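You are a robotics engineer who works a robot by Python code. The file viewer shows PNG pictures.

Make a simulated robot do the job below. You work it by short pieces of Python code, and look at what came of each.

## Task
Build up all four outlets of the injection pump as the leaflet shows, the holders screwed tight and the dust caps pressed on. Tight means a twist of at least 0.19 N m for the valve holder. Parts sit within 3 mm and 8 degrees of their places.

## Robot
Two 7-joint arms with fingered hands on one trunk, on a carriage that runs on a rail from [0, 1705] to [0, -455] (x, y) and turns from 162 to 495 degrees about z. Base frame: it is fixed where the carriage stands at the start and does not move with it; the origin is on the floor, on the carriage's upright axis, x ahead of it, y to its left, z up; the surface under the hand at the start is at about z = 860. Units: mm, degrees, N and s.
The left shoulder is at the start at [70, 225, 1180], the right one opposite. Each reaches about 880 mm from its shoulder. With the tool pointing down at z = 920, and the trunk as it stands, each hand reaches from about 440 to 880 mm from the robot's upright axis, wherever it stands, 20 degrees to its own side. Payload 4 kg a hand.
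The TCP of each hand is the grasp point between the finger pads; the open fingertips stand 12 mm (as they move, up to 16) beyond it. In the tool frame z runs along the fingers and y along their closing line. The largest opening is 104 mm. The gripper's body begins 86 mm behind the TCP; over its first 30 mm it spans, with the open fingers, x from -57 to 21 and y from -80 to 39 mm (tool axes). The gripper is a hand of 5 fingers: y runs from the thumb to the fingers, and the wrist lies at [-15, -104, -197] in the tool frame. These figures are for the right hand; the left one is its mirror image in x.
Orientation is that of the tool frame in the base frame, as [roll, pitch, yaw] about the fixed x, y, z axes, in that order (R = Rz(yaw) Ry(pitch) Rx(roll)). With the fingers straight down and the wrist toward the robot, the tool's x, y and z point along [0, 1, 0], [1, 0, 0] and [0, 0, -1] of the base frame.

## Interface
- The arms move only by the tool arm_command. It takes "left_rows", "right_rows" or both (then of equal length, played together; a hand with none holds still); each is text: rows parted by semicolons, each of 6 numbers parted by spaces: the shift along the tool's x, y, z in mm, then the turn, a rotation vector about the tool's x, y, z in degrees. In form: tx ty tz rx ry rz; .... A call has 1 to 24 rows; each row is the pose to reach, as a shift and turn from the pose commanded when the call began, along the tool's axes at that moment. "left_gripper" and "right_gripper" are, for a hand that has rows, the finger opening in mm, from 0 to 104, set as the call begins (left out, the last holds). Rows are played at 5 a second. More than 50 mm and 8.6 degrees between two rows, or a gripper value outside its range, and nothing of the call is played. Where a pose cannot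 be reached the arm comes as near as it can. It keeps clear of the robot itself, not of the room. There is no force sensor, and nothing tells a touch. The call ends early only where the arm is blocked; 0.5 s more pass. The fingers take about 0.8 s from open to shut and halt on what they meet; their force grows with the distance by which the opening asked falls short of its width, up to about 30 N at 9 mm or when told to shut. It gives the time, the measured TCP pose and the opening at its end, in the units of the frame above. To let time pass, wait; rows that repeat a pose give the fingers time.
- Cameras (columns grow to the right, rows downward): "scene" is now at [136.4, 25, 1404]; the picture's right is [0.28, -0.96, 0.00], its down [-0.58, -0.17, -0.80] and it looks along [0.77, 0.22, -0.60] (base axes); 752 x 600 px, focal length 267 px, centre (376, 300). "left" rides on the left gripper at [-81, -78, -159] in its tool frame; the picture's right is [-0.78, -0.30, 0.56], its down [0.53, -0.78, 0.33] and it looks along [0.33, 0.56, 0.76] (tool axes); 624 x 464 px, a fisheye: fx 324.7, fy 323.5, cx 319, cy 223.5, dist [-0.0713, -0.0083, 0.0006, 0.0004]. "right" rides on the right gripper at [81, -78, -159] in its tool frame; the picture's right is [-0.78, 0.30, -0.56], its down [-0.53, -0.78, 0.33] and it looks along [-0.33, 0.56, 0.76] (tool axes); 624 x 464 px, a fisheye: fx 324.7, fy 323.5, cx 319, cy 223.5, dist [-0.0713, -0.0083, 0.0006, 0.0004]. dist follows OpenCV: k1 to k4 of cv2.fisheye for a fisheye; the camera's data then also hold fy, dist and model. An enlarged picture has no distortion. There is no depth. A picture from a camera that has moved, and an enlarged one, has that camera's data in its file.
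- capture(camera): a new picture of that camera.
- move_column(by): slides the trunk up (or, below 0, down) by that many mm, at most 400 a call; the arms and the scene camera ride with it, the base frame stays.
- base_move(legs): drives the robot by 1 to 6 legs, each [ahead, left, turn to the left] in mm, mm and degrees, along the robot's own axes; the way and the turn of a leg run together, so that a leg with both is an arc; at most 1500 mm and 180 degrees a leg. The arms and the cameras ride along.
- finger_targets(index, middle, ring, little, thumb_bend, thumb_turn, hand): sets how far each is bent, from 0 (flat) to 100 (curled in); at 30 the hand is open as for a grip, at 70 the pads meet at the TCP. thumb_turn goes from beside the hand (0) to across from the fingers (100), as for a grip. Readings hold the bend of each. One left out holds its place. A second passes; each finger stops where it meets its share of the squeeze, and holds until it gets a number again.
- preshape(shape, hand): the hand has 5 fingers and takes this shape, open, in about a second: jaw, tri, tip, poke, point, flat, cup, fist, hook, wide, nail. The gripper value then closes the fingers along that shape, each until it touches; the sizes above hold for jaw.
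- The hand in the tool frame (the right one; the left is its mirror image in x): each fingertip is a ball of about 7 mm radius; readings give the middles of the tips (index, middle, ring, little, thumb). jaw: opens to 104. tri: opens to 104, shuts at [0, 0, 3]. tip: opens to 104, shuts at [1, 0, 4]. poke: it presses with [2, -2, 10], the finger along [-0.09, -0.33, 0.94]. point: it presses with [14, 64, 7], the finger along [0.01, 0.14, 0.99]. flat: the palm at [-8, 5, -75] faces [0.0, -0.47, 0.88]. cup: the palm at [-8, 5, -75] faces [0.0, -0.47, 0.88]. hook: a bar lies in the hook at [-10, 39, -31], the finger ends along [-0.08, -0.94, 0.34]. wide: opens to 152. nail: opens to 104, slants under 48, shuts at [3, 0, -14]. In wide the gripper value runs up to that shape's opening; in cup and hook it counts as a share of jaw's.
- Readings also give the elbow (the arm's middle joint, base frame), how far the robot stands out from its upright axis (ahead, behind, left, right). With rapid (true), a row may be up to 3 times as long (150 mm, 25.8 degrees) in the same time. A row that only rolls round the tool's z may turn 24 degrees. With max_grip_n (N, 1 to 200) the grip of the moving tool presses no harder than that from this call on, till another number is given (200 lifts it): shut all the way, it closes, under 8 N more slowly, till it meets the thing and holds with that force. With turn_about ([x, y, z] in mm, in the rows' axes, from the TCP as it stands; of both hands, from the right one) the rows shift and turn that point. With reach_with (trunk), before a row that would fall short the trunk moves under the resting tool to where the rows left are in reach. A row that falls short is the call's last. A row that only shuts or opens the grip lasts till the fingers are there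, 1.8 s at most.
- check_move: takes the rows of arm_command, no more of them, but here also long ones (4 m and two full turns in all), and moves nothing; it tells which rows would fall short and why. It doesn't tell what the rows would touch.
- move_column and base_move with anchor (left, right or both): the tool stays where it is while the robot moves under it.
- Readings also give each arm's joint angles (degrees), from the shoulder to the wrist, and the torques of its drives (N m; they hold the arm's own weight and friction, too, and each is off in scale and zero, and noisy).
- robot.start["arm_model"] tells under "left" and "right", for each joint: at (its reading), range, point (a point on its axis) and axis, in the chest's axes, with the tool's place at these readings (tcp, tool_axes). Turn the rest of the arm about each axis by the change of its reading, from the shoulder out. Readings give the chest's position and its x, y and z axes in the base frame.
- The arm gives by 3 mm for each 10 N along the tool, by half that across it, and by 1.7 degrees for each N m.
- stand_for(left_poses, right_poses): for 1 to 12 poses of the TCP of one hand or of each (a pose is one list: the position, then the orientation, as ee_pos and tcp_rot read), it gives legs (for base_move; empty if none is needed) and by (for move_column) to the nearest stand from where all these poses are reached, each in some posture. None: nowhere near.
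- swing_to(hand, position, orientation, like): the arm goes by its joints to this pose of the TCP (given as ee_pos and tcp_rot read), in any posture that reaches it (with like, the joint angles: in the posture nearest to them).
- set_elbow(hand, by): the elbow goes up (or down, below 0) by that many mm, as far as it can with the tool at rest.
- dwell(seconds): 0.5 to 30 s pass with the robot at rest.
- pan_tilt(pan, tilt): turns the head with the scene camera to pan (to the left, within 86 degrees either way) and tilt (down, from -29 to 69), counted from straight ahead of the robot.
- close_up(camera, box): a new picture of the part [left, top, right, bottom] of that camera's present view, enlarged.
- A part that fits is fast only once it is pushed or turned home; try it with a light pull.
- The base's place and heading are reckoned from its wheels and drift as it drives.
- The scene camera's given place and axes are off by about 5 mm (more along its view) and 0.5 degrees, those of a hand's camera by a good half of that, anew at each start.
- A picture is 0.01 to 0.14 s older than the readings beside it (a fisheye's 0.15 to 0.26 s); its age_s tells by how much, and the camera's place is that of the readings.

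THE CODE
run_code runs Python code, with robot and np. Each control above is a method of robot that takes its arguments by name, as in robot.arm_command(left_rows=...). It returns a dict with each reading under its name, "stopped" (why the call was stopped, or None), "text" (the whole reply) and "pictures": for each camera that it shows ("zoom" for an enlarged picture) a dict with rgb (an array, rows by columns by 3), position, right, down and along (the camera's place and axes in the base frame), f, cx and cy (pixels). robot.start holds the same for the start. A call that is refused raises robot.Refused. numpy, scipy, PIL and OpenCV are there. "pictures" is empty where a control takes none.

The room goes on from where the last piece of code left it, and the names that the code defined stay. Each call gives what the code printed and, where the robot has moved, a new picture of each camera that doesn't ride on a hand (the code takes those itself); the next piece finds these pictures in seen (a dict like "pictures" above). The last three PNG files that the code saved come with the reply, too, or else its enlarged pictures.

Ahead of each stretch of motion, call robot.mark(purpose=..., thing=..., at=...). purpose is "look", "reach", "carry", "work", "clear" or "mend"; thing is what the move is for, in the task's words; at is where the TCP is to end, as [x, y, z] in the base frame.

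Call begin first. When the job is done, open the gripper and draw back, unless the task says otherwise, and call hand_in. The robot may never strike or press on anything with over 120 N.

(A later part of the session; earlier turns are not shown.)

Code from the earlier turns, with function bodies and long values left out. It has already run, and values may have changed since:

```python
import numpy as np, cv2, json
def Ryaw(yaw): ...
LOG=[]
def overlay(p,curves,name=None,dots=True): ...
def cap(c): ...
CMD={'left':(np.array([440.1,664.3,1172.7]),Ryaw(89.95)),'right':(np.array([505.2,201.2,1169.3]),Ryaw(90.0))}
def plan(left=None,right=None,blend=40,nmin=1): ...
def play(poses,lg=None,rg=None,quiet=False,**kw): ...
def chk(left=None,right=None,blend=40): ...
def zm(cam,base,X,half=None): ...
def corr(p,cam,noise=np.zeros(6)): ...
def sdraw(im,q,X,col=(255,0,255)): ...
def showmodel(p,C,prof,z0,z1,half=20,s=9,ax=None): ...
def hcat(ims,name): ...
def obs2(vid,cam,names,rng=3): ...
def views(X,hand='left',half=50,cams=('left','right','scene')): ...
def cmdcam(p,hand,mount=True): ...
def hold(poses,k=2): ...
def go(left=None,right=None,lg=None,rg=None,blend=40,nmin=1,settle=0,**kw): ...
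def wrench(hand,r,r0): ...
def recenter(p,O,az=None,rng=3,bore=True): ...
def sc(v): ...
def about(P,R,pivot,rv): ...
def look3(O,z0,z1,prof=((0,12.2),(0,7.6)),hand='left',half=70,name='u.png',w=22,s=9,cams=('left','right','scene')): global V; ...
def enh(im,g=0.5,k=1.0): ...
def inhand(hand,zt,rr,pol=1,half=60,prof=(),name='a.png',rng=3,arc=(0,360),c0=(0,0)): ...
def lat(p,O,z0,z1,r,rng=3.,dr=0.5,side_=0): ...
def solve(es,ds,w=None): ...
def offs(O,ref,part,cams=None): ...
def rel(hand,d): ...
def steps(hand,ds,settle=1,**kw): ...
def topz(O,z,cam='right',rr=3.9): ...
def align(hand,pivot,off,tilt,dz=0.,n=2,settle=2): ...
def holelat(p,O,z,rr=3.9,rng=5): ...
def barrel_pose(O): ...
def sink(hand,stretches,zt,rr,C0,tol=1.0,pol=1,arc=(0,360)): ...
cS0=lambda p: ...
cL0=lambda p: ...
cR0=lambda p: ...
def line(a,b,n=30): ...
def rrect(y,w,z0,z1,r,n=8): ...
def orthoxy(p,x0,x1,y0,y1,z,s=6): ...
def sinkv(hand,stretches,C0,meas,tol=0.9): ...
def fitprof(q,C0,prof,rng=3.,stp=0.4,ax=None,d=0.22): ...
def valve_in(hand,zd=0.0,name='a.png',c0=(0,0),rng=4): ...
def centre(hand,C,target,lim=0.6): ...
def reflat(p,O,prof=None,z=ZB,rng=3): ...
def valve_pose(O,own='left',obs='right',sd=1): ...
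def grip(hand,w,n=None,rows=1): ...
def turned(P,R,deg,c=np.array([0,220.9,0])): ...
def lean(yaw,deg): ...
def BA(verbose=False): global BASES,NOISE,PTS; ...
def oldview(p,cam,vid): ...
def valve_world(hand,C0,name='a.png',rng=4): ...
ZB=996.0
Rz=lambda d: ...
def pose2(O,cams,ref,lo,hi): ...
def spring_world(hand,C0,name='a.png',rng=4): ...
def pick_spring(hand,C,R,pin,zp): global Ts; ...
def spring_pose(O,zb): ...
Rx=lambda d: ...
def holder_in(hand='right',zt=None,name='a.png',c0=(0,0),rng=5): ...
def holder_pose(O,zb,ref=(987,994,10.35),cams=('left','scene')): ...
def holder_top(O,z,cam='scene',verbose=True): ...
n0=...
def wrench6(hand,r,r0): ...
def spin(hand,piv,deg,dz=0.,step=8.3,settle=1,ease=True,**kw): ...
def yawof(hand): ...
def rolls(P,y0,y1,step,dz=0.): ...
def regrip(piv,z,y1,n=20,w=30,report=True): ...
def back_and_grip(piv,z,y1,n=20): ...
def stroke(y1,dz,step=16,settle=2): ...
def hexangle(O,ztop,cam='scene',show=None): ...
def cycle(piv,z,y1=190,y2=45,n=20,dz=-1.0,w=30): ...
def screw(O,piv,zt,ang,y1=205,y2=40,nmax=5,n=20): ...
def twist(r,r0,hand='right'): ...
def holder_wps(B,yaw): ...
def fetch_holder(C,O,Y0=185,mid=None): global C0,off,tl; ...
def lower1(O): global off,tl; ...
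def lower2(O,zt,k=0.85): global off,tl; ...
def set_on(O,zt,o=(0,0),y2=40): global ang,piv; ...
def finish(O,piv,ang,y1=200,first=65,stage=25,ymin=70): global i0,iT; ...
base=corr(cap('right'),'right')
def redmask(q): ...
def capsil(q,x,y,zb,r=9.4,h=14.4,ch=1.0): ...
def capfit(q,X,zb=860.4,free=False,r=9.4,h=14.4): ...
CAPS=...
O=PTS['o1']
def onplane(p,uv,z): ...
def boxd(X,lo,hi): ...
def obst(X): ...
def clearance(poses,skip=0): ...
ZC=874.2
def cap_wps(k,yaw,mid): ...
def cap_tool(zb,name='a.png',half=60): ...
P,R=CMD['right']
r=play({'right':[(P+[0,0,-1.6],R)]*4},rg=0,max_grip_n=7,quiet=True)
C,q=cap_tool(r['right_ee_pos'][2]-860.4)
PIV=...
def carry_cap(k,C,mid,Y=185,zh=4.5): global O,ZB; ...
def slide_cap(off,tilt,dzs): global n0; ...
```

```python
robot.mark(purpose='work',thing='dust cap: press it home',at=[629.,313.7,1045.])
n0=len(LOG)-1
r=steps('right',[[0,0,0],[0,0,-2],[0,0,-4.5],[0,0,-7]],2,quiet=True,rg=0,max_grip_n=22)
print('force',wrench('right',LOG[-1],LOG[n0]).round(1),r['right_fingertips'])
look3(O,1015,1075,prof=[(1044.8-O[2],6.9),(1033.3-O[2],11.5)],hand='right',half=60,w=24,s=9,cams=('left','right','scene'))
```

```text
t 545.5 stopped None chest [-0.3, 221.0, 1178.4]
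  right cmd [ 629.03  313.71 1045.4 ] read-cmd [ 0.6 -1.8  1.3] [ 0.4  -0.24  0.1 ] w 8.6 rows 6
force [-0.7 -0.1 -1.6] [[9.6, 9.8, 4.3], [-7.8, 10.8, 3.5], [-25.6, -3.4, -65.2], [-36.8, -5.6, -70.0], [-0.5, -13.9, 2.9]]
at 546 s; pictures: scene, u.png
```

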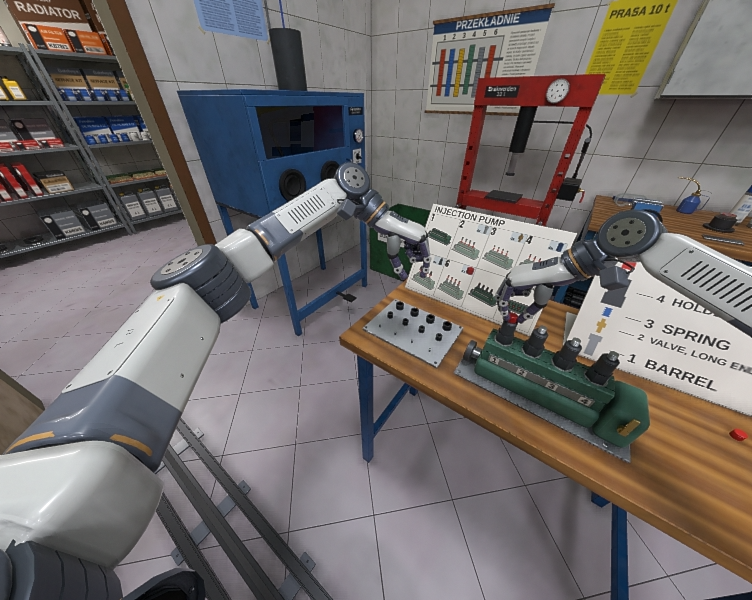

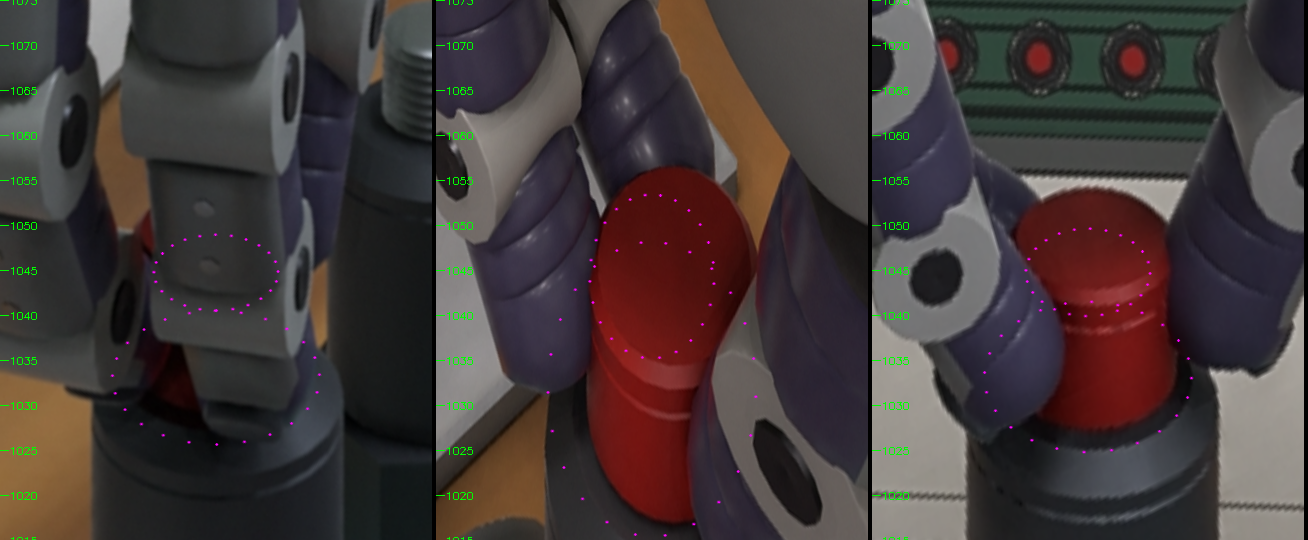

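```python
def cap_top(O,z=1048,cam='scene',name=None):
    p=corr(zm(cam,corr(cap(cam),cam),[O[0],O[1],z-10]),cam)
    C,s=fitprof(p,[O[0],O[1],z],[(-1.0,9.25,70,-1,1),(0,8.35,60,1,1),(-14.7,9.2,45,1,1)],5,stp=0.5,d=0.4)
    d=C-p['position']; hd=np.array(O[:2])-p['position'][:2]; X=p['position']+d*(hd@hd)/(d[:2]@hd); u=hd/np.linalg.norm(hd); w=X[:2]-O[:2]
    print('  cap top z %.2f lateral %.2f score %.1f'%(X[2],w[0]*u[1]-w[1]*u[0],s)); return X[2]
cap_top(O)
r=steps('right',[[0,0,-2.5],[0,0,-5]],2,quiet=True)
print('force',wrench('right',LOG[-1],LOG[n0]).round(1),r['right_fingertips']); cap_top(O)
look3(O,1015,1075,prof=[(1044.8-O[2],6.9),(1033.3-O[2],11.5)],hand='right',half=60,w=24,s=9,cams=('left','right','scene'))
```

```text
cap top z 1048.75 lateral 0.29 score 3.6
t 546.4 stopped None chest [-0.2, 220.4, 1179.2]
  right cmd [ 629.03  313.71 1040.4 ] read-cmd [ 0.5 -1.2  4.7] [ 0.71 -0.41  0.01] w 8.2 rows 4
force [-2.6  0.4 -7.3] [[8.7, 9.0, 4.2], [-7.8, 10.8, 3.5], [-25.6, -3.4, -65.2], [-36.8, -5.6, -70.0], [-0.5, -13.9, 2.9]]
  cap top z 1048.23 lateral 0.29 score 3.7
at 546 s; pictures: scene, u.png
```

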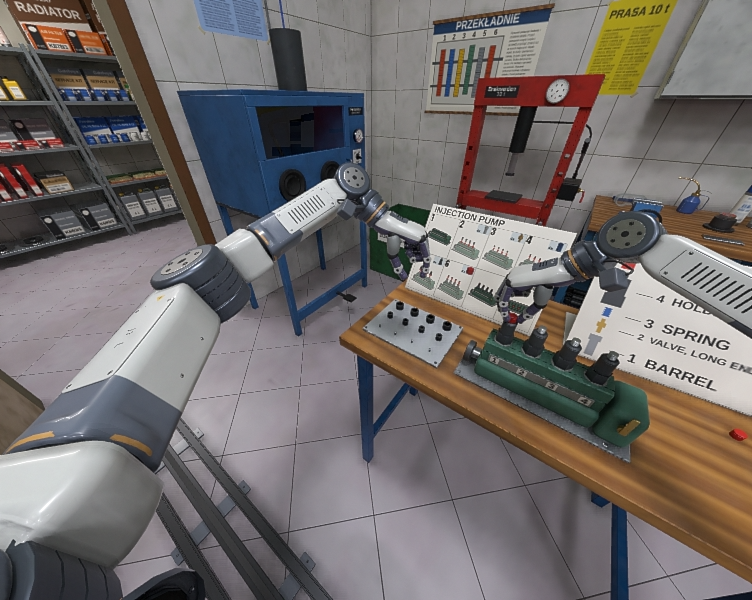

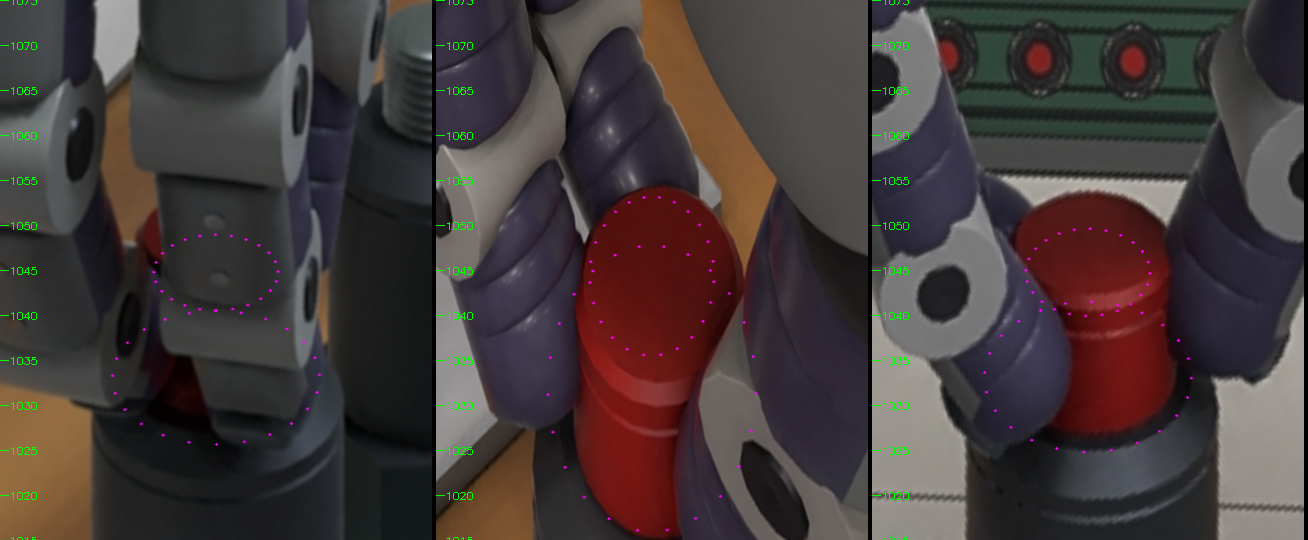

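```python
r=steps('right',[[0,0,3],[0,0,5.5],[0,0,5.5],[0,0,7],[0,0,8.5]],2,quiet=True,rg=0,max_grip_n=3)
print('force',wrench('right',LOG[-1],LOG[n0]).round(1),r['right_fingertips']); cap_top(O)
look3(O,1015,1075,prof=[(1044.8-O[2],6.9),(1033.3-O[2],11.5)],hand='right',half=60,w=24,s=9,cams=('left','right','scene'))
```

```text
t 547.9 stopped None chest [0.7, 220.8, 1178.4]
  right cmd [ 629.03  313.71 1048.9 ] read-cmd [-0.6 -0.6 -0.2] [ 0.29 -0.15  0.  ] w 10.7 rows 7
force [-0.6  1.3  0.3] [[9.0, 10.8, 4.0], [-9.2, 11.9, 3.4], [-24.8, -6.4, -62.0], [-36.5, -6.9, -67.0], [-1.6, -16.1, 2.1]]
  cap top z 1050.72 lateral 0.24 score 3.3
at 548 s; pictures: scene, u.png
```

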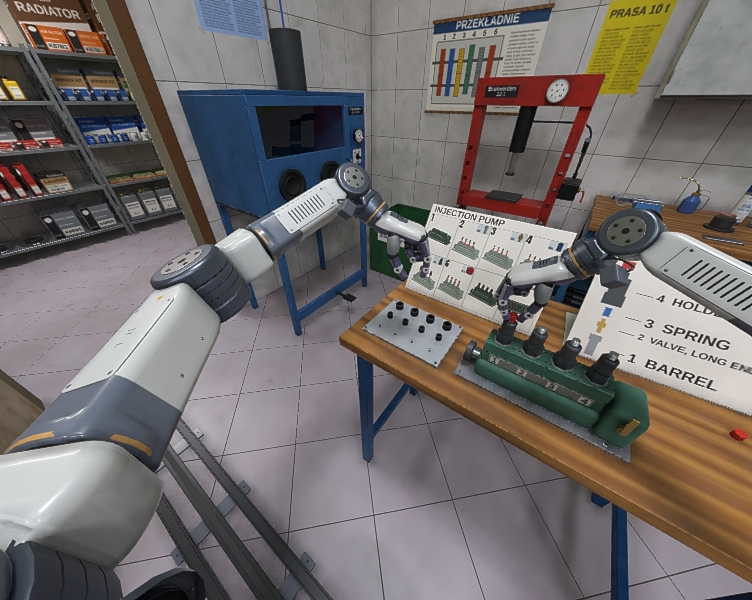

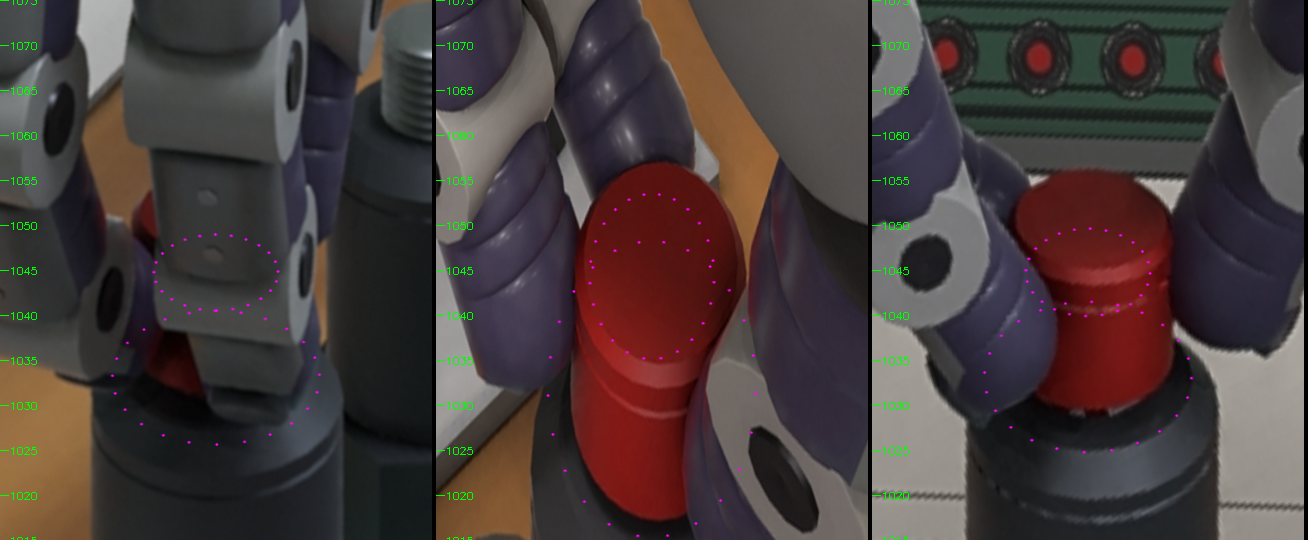

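```python
def reach_cap(k,yaw,mid,o):
    B=CAPS[k]+o; P,R=CMD['right']
    wps=[([P[0],P[1],1078],R,22)]+mid+[([B[0],B[1],950],yaw),([B[0],B[1],893],yaw,22)]; bl=[14]+[50]*len(mid)+[25]
    poses,n=plan(None,wps,bl); clearance(poses['right'][2:]+[(np.array([B[0],B[1],873.]),Ryaw(yaw))])
    return wps,bl
r=steps('right',[[0,0,-2.2]],0,quiet=True)
robot.mark(purpose='clear',thing='dust cap on outlet 1',at=[629.,313.7,1078.])
r=grip('right',30,None,1); cap_top(O)
base2=corr(cap('right'),'right')
wps,bl=reach_cap('cB',180,[([715,200,1068],182)],np.array([-1.5,0.8])); chk(right=wps,blend=bl)
look3(O,1015,1075,prof=[(1044.8-O[2],6.9),(1033.3-O[2],11.5)],hand='right',half=60,w=24,s=9,cams=('left','right','scene'))
```

```text
t 548.6 stopped None chest [0.5, 220.9, 1178.4]
  right cmd [ 629.03  313.71 1046.7 ] read-cmd [-0.2 -1.1 -0.5] [ 0.29 -0.15  0.  ] w 10.8 rows 1
t 550.0 stopped None chest [0.5, 221.0, 1178.4]
  right cmd [ 629.03  313.71 1046.7 ] read-cmd [-0.3 -1.  -0.8] [ 0.29 -0.15  0.  ] w 30.8 rows 1
[[7.9, 22.5, 4.0], [-7.8, 22.2, 4.1], [-24.8, -7.2, -55.9], [-35.6, -8.1, -62.9], [-0.4, -23.2, 2.9]] [58.0, 59.0, 95.0, 97.0, 58.0, 100.0]
  cap top z 1048.48 lateral 0.44 score 4.0
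[((np.float64(17.6), 0), ('idx', 'o1')), ((np.float64(21.6), 0), ('tht', 'o2')), ((np.float64(26.7), 0), ('mid', 'o1')), ((np.float64(29.3), 10), ('heel', 'gov')), ((np.float64(30.5), 1), ('idx', 'o2')), ((np.float64(31.2), 8), ('thb', 'gov')), ((np.float64(34.2), 10), ('idk', 'bulge'))]
rows 12
every row is in reach
right fingertips at the last pose, as now bent (base frame): [[717.0, 138.0, 889.0], [734.0, 138.0, 889.0], [751.0, 109.0, 949.0], [762.0, 108.0, 956.0], [727.0, 93.0, 890.0]]
at 550 s; pictures: scene, u.png
```

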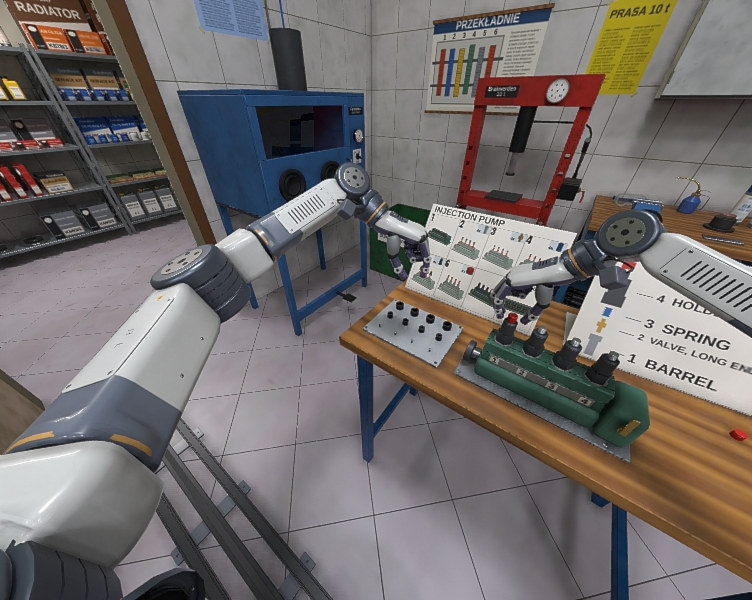

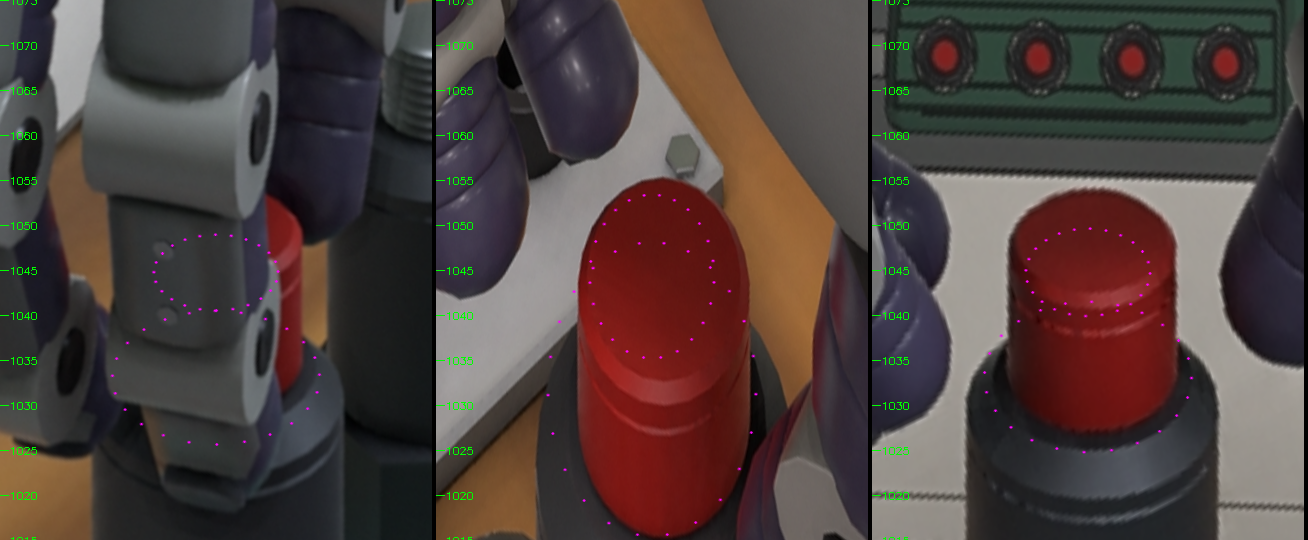

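```python
robot.mark(purpose='reach',thing='dust cap for outlet 2',at=[float(wps[-1][0][0]),float(wps[-1][0][1]),ZC])
r=go(right=wps,blend=bl,settle=1)
C,q=cap_tool(r['right_ee_pos'][2]-860.4)
qq=corr(zm('right',corr(cap('right'),'right'),np.array([*CAPS['cC'],868.]),26),'right'); print(capfit(qq,CAPS['cC'],r=9.27,h=14.7))
```

```text
t 552.9 stopped None chest [-1.2, 221.6, 1177.7]
right [727.4, 117.0, 893.3] [179.6, 0.0, -179.8] w 30.7 q [76.1, 48.5, -79.6, 54.4, 118.2, -70.3, -72.4] elb [448.0, -108.8, 1123.8]
  right cmd [725.2  116.45 893.  ] read-cmd [2.2 0.5 0.3] [0.4 0.  0.2] w 30.7 rows 13
  cap in tool [ 2.75 -0.1  18.2 ] score 2.7
(array([708.32316847,  59.02028957]), np.float64(2.368839728586007))
at 553 s; pictures: scene, a.png
```

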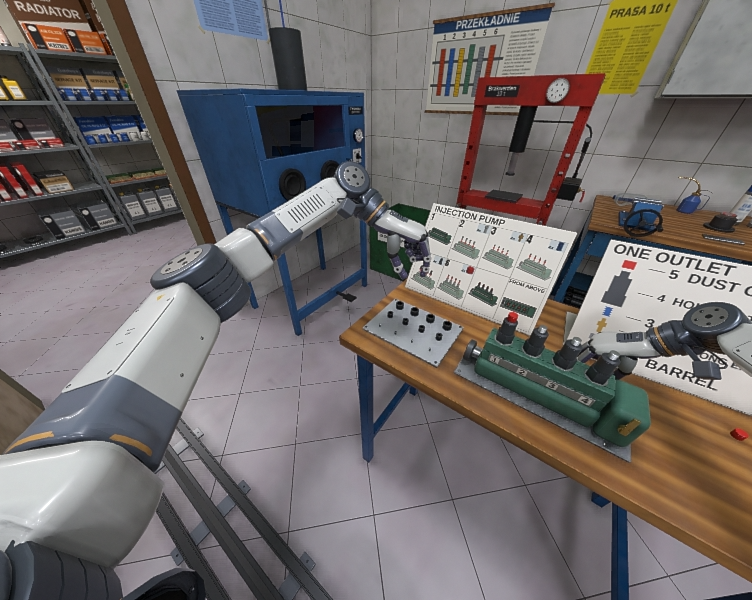

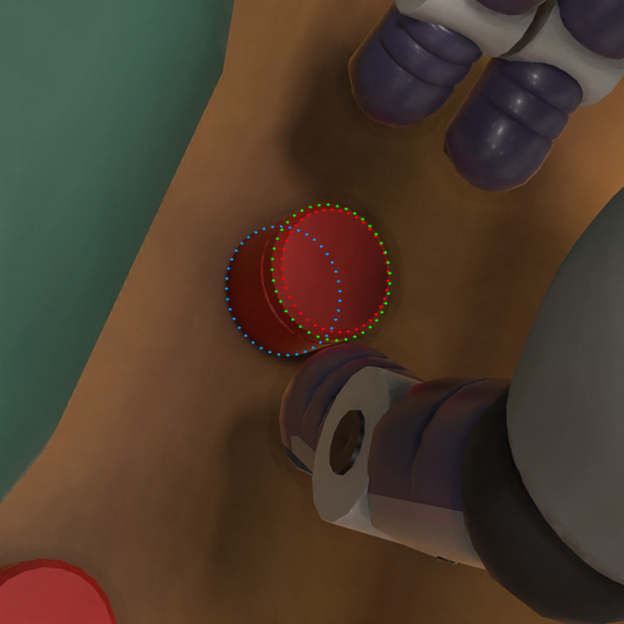

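```python
def take_cap(C,k=0.6):
    P,R=CMD['right']; d=R@np.array([C[0],C[1]+0.5,0.])*k; dz=873.6-P[2]
    r=steps('right',[[d[0]*.7,d[1]*.7,dz*.4],[d[0],d[1],dz*.78],[d[0],d[1],dz]],1,quiet=True)
    C,q=cap_tool(r['right_ee_pos'][2]-860.4,name=None)
    if np.hypot(C[0],C[1])>2.5: print('off centre'); return None
    r=grip('right',0,7,3)
    C,q=cap_tool(r['right_ee_pos'][2]-860.4); return C
C=take_cap(C,0.55)
```

```text
t 553.9 stopped None chest [-1.1, 221.6, 1177.7]
  right cmd [723.69 116.67 873.6 ] read-cmd [ 2.3  1.  -0.5] [0.4 0.  0.3] w 30.7 rows 4
  cap in tool [ 1.92 -1.17 -2.  ] score 2.5
t 555.7 stopped None chest [-1.1, 221.7, 1177.7]
  right cmd [723.69 116.67 873.6 ] read-cmd [ 2.4  0.8 -0.3] [0.4 0.  0.2] w 11.7 rows 3
[[8.2, 10.7, 4.1], [-9.1, 10.8, 4.1], [-25.0, -7.4, -59.5], [-35.8, -7.8, -66.9], [-0.3, -16.4, 3.0]] [67.0, 67.0, 98.0, 100.0, 63.0, 100.0]
  cap in tool [ 1.01  0.66 -1.8 ] score 2.2
at 556 s; pictures: scene, a.png
```

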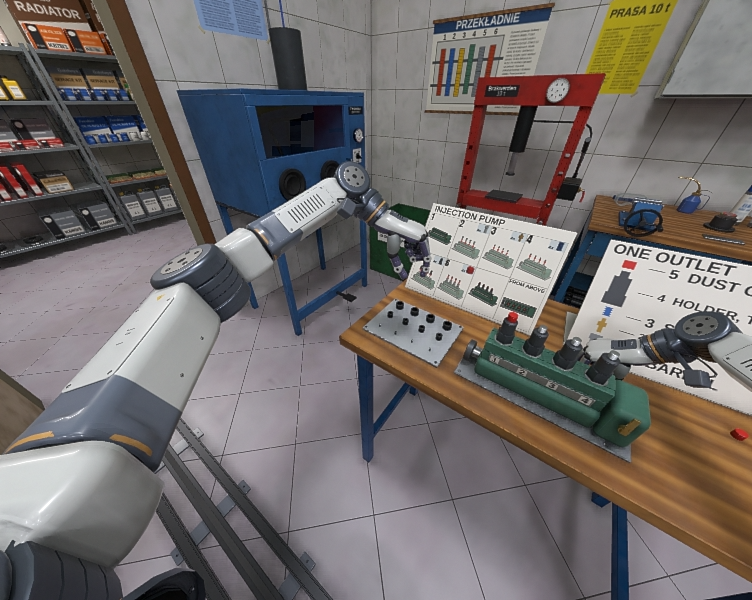

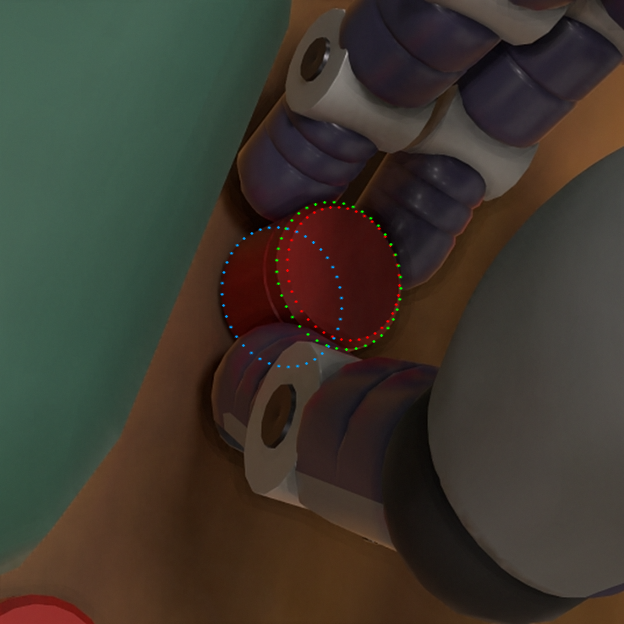

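```python
carry_cap('o2',C,[([715,190,1082],183)])
C2,_=cap_tool(ZB,name=None)
```

```text
[((np.float64(23.6), 9), ('idx', 'o2')), ((np.float64(27.8), 9), ('mid', 'o2')), ((np.float64(29.1), 9), ('tht', 'o3')), ((np.float64(29.2), 0), ('heel', 'gov')), ((np.float64(29.7), 1), ('thb', 'gov')), ((np.float64(32.7), 0), ('idk', 'bulge')), ((np.float64(36.7), 2), ('idx', 'bulge'))]
t 559.2 stopped None chest [0.3, 221.4, 1173.7]
right [629.7, 254.3, 1062.2] [179.6, 0.3, -174.6] w 11.7 q [93.4, 46.0, -80.7, 80.4, 114.4, -73.3, -41.4] elb [460.1, -95.1, 1191.9]
  right cmd [ 629.06  254.63 1062.2 ] read-cmd [ 0.6 -0.3  0. ] [ 0.43 -0.26  0.4 ] w 11.7 rows 15
[[9.3, 10.7, 3.7], [-9.1, 10.8, 4.1], [-24.8, -4.2, -64.5], [-37.1, -6.5, -70.1], [-0.3, -16.4, 3.0]]
  cap in tool [ 1.02  0.27 -1.8 ] score 3.5
at 559 s; pictures: scene, u.png
```

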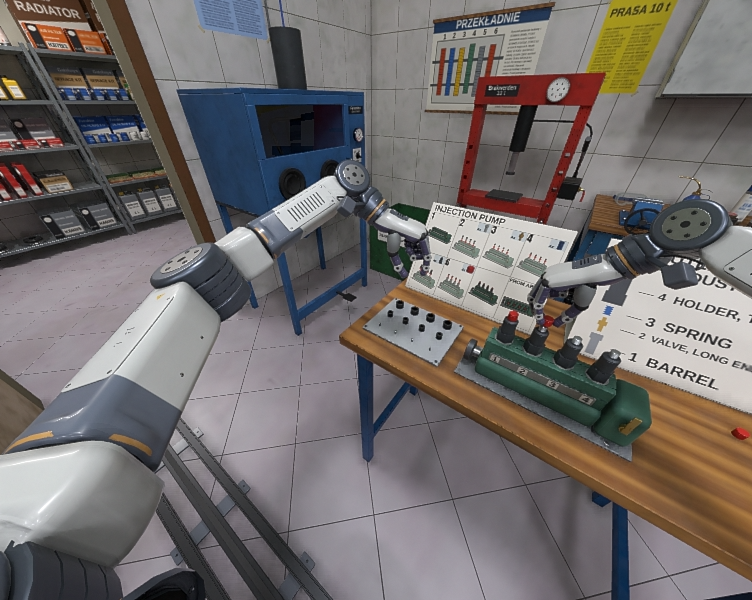

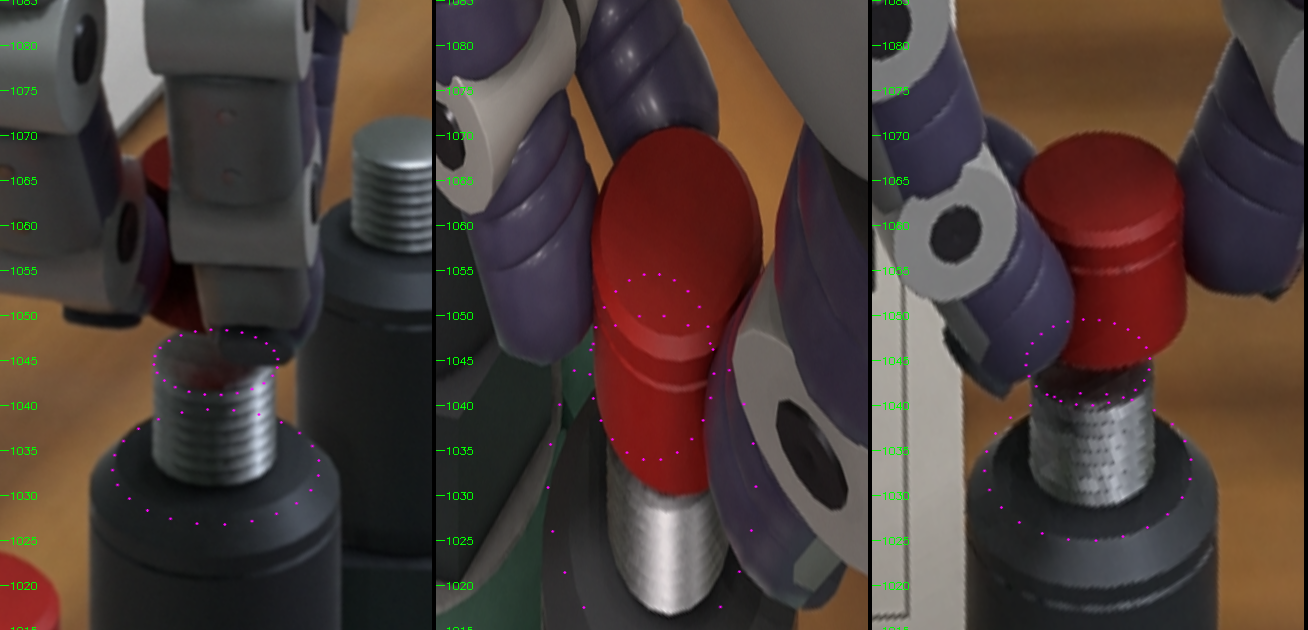

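```python
slide_cap((0,-1.2),(0,0.005),[-1.2,-3.5,-6,-8.5])
```

```text
t 560.6 stopped None chest [0.3, 221.5, 1173.8]
  right cmd [ 629.06  255.77 1053.7 ] read-cmd [ 1.2 -0.2  0.7] [ 0.14 -0.26  0.4 ] w 10.6 rows 6
force [-0.7 -1.4 -0. ] [[9.3, 10.7, 3.7], [-9.1, 10.8, 4.1], [-24.8, -4.2, -64.5], [-37.1, -6.5, -70.1], [-0.3, -16.4, 3.0]]
at 561 s; pictures: scene, u.png
```

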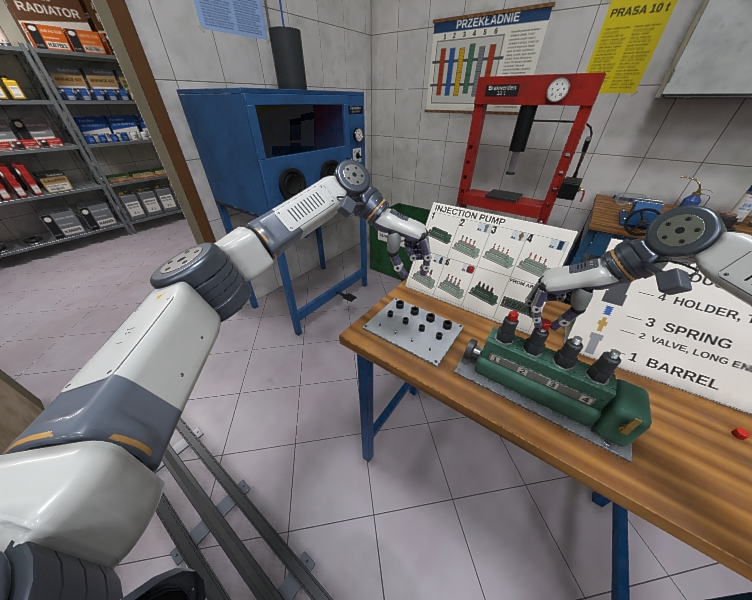

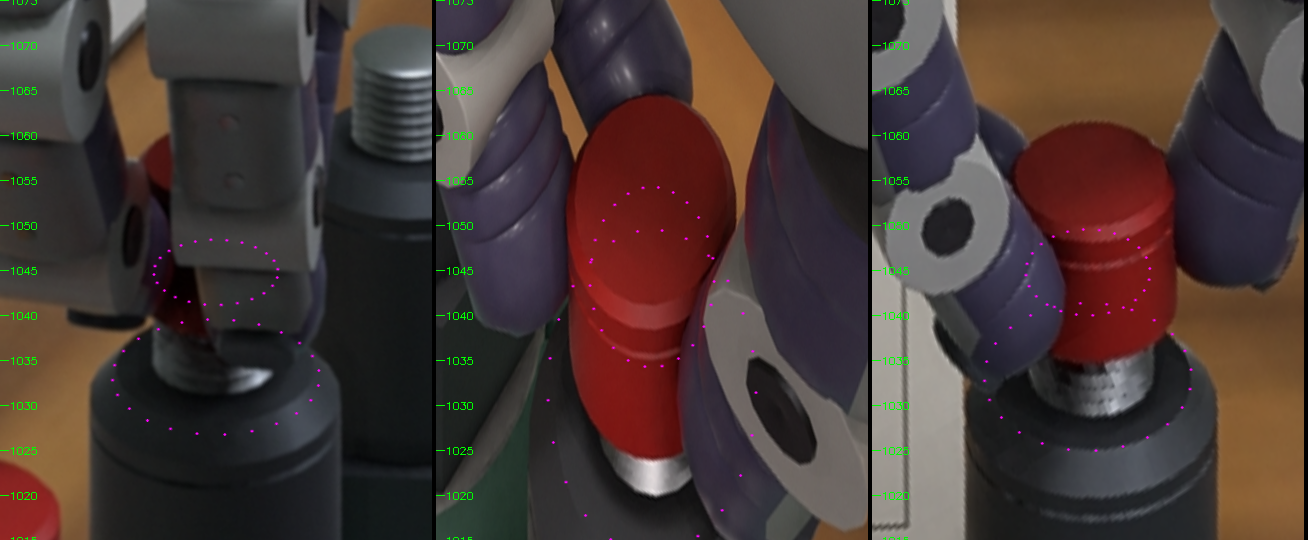

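```python
def drop_cap(k):
    z=cap_top(O,1055); dz=1049.0-z; print(dz)
    r=steps('right',[[0,0,dz*.5],[0,0,dz]],0,quiet=True)
    P=CMD['right'][0]; robot.mark(purpose='clear',thing='dust cap on outlet '+k[1],at=[float(P[0]),float(P[1]),1078.])
    r=grip('right',30,None,1); cap_top(O)
    look3(O,1015,1075,prof=[(1044.8-O[2],6.9),(1033.3-O[2],11.5)],hand='right',half=60,w=24,s=9,cams=('left','right','scene'))
drop_cap('o2')
CAPS['cC']=np.array([708.3,59.0])
wps,bl=reach_cap('cC',176,[([705,150,1072],180)],np.array([-1.5,-0.3])); chk(right=wps,blend=bl)
```

```text
cap top z 1055.91 lateral 0.40 score 2.7
-6.910856156959198
t 561.5 stopped None chest [0.3, 221.5, 1173.8]
  right cmd [ 629.06  255.77 1046.79] read-cmd [ 0.6 -0.6  0.7] [ 0.14 -0.26  0.4 ] w 10.6 rows 2
t 562.8 stopped None chest [0.3, 221.5, 1173.7]
  right cmd [ 629.06  255.77 1046.79] read-cmd [ 0.7 -0.6  0.6] [ 0.14 -0.26  0.4 ] w 28.8 rows 1
[[9.0, 22.7, 3.7], [-8.8, 21.8, 4.5], [-24.6, -7.1, -56.5], [-35.8, -9.0, -62.6], [-0.2, -23.8, 2.4]] [58.0, 58.0, 95.0, 97.0, 59.0, 100.0]
  cap top z 1048.24 lateral 0.65 score 3.0
[((np.float64(12.3), 10), ('knu', 'gov')), ((np.float64(14.4), 6), ('idk', 'gov')), ((np.float64(16.8), 5), ('idx', 'gov')), ((np.float64(17.6), 10), ('heel', 'gov')), ((np.float64(17.8), 0), ('idx', 'o2')), ((np.float64(18.7), 10), ('thb', 'gov')), ((np.float64(20.3), 10), ('idk', 'bulge'))]
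rows 12
every row is in reach
right fingertips at the last pose, as now bent (base frame): [[701.0, 82.0, 889.0], [719.0, 80.0, 889.0], [733.0, 50.0, 949.0], [744.0, 47.0, 956.0], [707.0, 36.0, 890.0]]
at 563 s; pictures: scene, u.png
```

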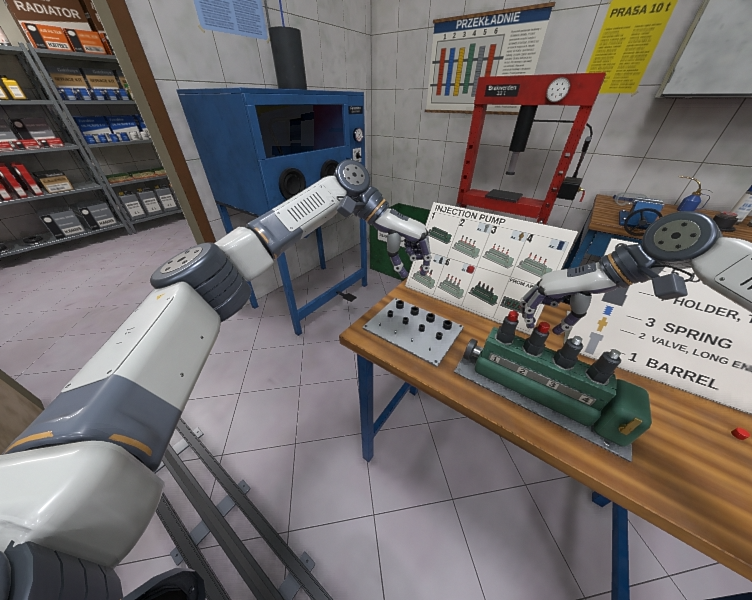

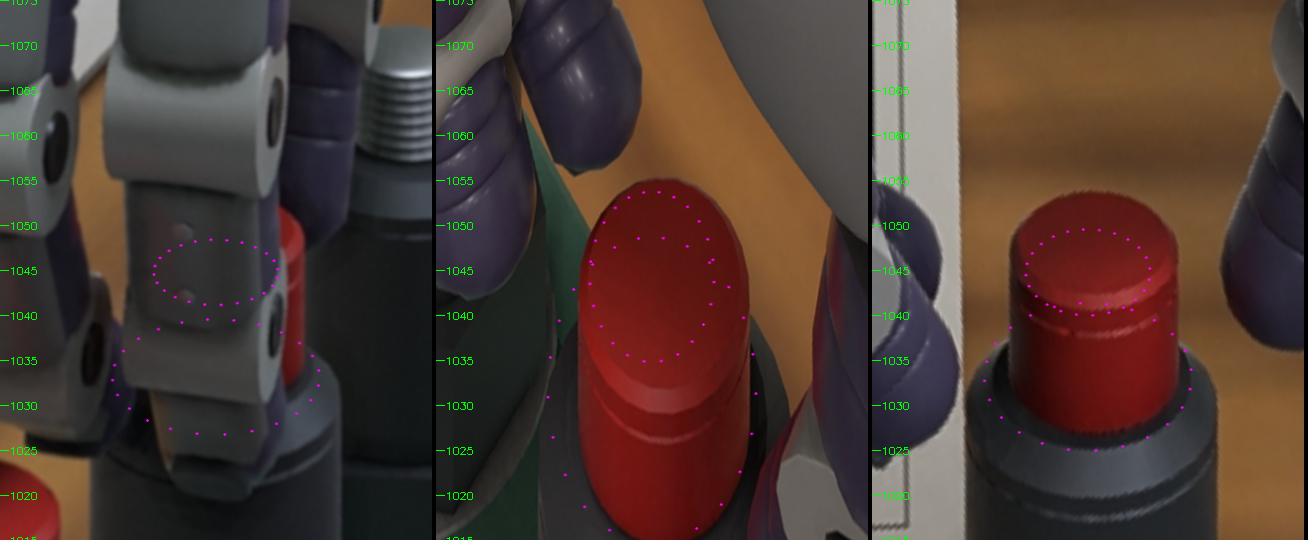

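```python
def boxl(lo,hi):
    out=[]
    for a in (0,1):
        for b in (0,1):
            X=[lo[0],hi[0]];Y=[lo[1],hi[1]];Z=[lo[2],hi[2]]
            out+= [line(np.array([X[0],Y[a],Z[b]],float),np.array([X[1],Y[a],Z[b]],float),20),line(np.array([X[a],Y[0],Z[b]],float),np.array([X[a],Y[1],Z[b]],float),20),line(np.array([X[a],Y[b],Z[0]],float),np.array([X[a],Y[b],Z[1]],float),20)]
    return np.vstack(out)
g=boxl((592,45,862),(674,108,975))
i1=overlay(base,[g]); i2=overlay(corr(zm('scene',corr(cap('scene'),'scene'),[630,75,930],60),'scene'),[g])
hcat([i1,i2],'a.png')
wps,bl=reach_cap('cC',166,[([708,150,1072],175)],np.array([-1.2,-0.3])); chk(right=wps,blend=bl)
```

```text
[((np.float64(12.3), 10), ('heel', 'gov')), ((np.float64(13.3), 10), ('thb', 'gov')), ((np.float64(17.8), 6), ('thk', 'gov')), ((np.float64(18.1), 0), ('idx', 'o2')), ((np.float64(18.7), 9), ('knu', 'gov')), ((np.float64(20.1), 6), ('tht', 'gov')), ((np.float64(21.4), 5), ('idx', 'gov'))]
rows 12
every row is in reach
right fingertips at the last pose, as now bent (base frame): [[705.0, 83.0, 889.0], [723.0, 78.0, 889.0], [731.0, 46.0, 949.0], [741.0, 41.0, 956.0], [703.0, 36.0, 890.0]]
at 563 s; pictures: scene, a.png
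```

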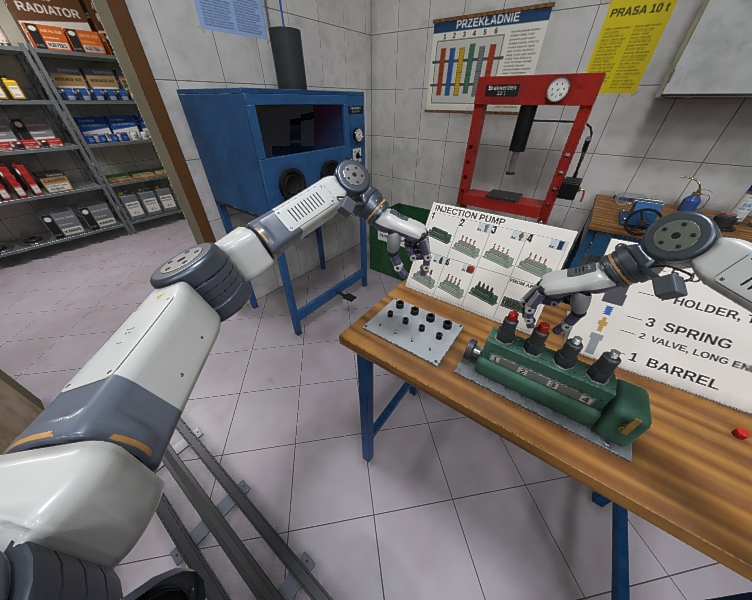

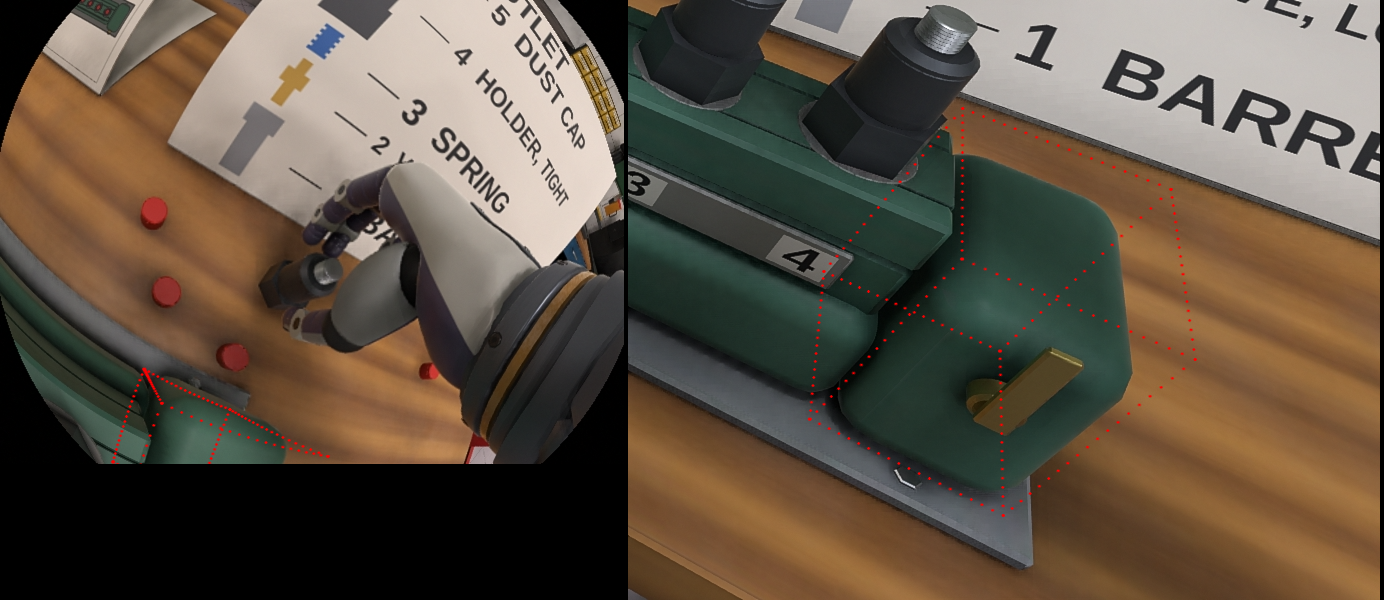

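```python
wps,bl=reach_cap('cC',171,[([708,150,1072],177)],np.array([-1.5,-0.3]))
robot.mark(purpose='reach',thing='dust cap for outlet 3',at=[float(wps[-1][0][0]),float(wps[-1][0][1]),ZC])
r=go(right=wps,blend=bl,settle=1)
C,q=cap_tool(r['right_ee_pos'][2]-860.4)
if np.hypot(C[0],C[1])<4 and not r['stopped']: C=take_cap(C,0.8)
```

```text
[((np.float64(14.9), 10), ('heel', 'gov')), ((np.float64(15.3), 9), ('knu', 'gov')), ((np.float64(15.9), 8), ('thb', 'gov')), ((np.float64(17.9), 10), ('idk', 'gov')), ((np.float64(18.0), 0), ('idx', 'o2')), ((np.float64(19.3), 5), ('idx', 'gov')), ((np.float64(20.3), 6), ('thk', 'gov'))]
t 566.0 stopped None chest [-0.6, 221.5, 1180.9]
right [707.6, 60.7, 893.0] [179.8, 0.2, 171.4] w 28.8 q [74.1, 60.0, -80.6, 66.2, 118.1, -63.4, -65.2] elb [414.1, -171.5, 1130.7]
  right cmd [706.8  58.7 893. ] read-cmd [0.8 2.  0. ] [ 0.17 -0.23  0.4 ] w 28.8 rows 13
  cap in tool [ 1.36 -1.29 17.9 ] score 2.7
t 567.1 stopped None chest [-0.7, 221.6, 1181.2]
  right cmd [705.63  58.24 873.6 ] read-cmd [ 0.4 -0.5 -0.2] [ 0.17 -0.23  0.3 ] w 28.8 rows 4
  cap in tool [ 0.7  -0.12 -1.7 ] score 2.9
t 569.1 stopped None chest [-0.7, 221.6, 1181.2]
  right cmd [705.63  58.24 873.6 ] read-cmd [2.6 0.2 1.2] [ 0.17 -0.23  0.3 ] w 10.0 rows 3
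[[9.3, 10.7, 4.0], [-8.7, 12.6, 3.7], [-24.5, -6.3, -62.6], [-36.1, -7.1, -68.9], [0.4, -12.9, 3.1]] [67.0, 65.0, 100.0, 100.0, 66.0, 100.0]
  cap in tool [-0.38  1.74 -0.3 ] score 2.2
at 569 s; pictures: scene, a.png
```

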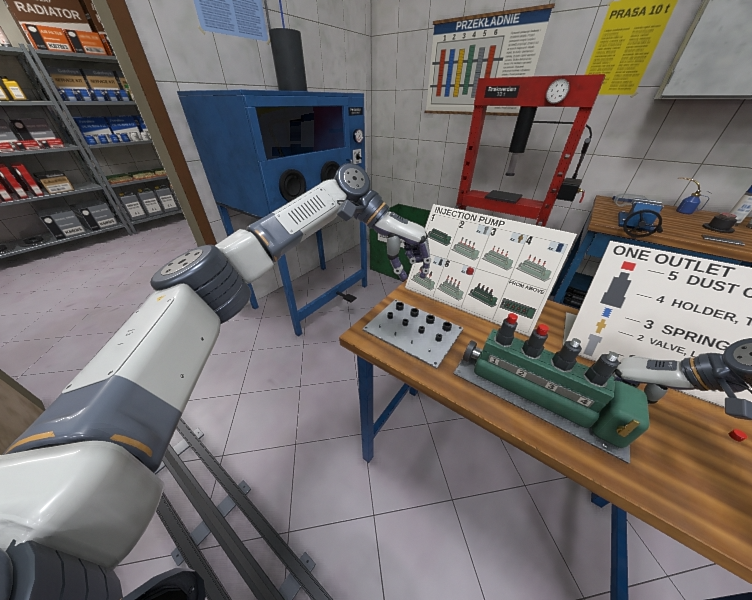

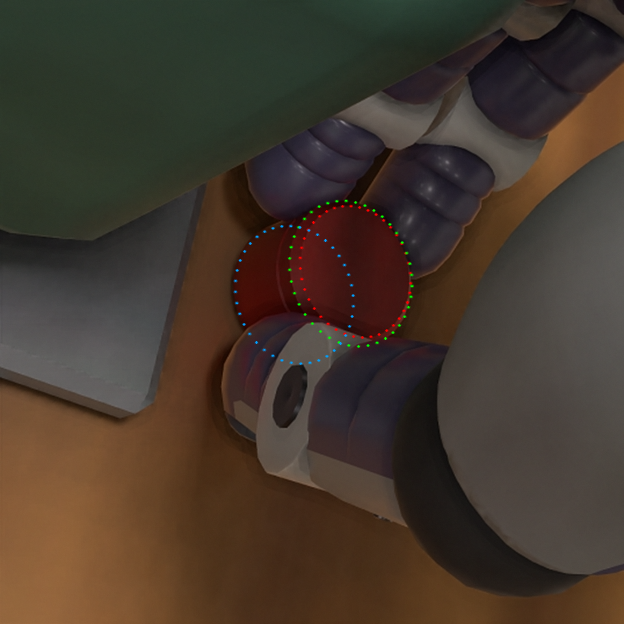

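```python
C=np.array([0.,1.3,-1.1]); PIV['o3']=np.array([628.6,197.9])
carry_cap('o3',C,[([708,130,1084],180)])
C2,_=cap_tool(ZB,name=None)
```

```text
[((np.float64(14.2), 0), ('knu', 'gov')), ((np.float64(15.4), 1), ('thb', 'gov')), ((np.float64(16.2), 0), ('heel', 'gov')), ((np.float64(16.6), 3), ('idk', 'gov')), ((np.float64(18.0), 4), ('idx', 'gov')), ((np.float64(19.6), 3), ('thk', 'gov')), ((np.float64(20.9), 3), ('tht', 'gov'))]
t 572.2 stopped None chest [1.2, 220.8, 1182.9]
right [629.7, 194.5, 1062.1] [179.7, 0.0, -174.7] w 10.8 q [90.1, 53.7, -77.0, 83.7, 114.7, -76.1, -45.3] elb [440.5, -135.8, 1186.9]
  right cmd [ 628.71  196.6  1062.9 ] read-cmd [ 1.  -2.1 -0.8] [0.3  0.03 0.3 ] w 10.8 rows 15
[[9.3, 10.7, 4.0], [-8.7, 12.6, 3.7], [-26.1, -5.2, -64.7], [-37.5, -5.4, -70.0], [0.4, -12.9, 3.1]]
  cap in tool [-0.02  1.21 -1.1 ] score 3.2
at 572 s; pictures: scene, u.png
```

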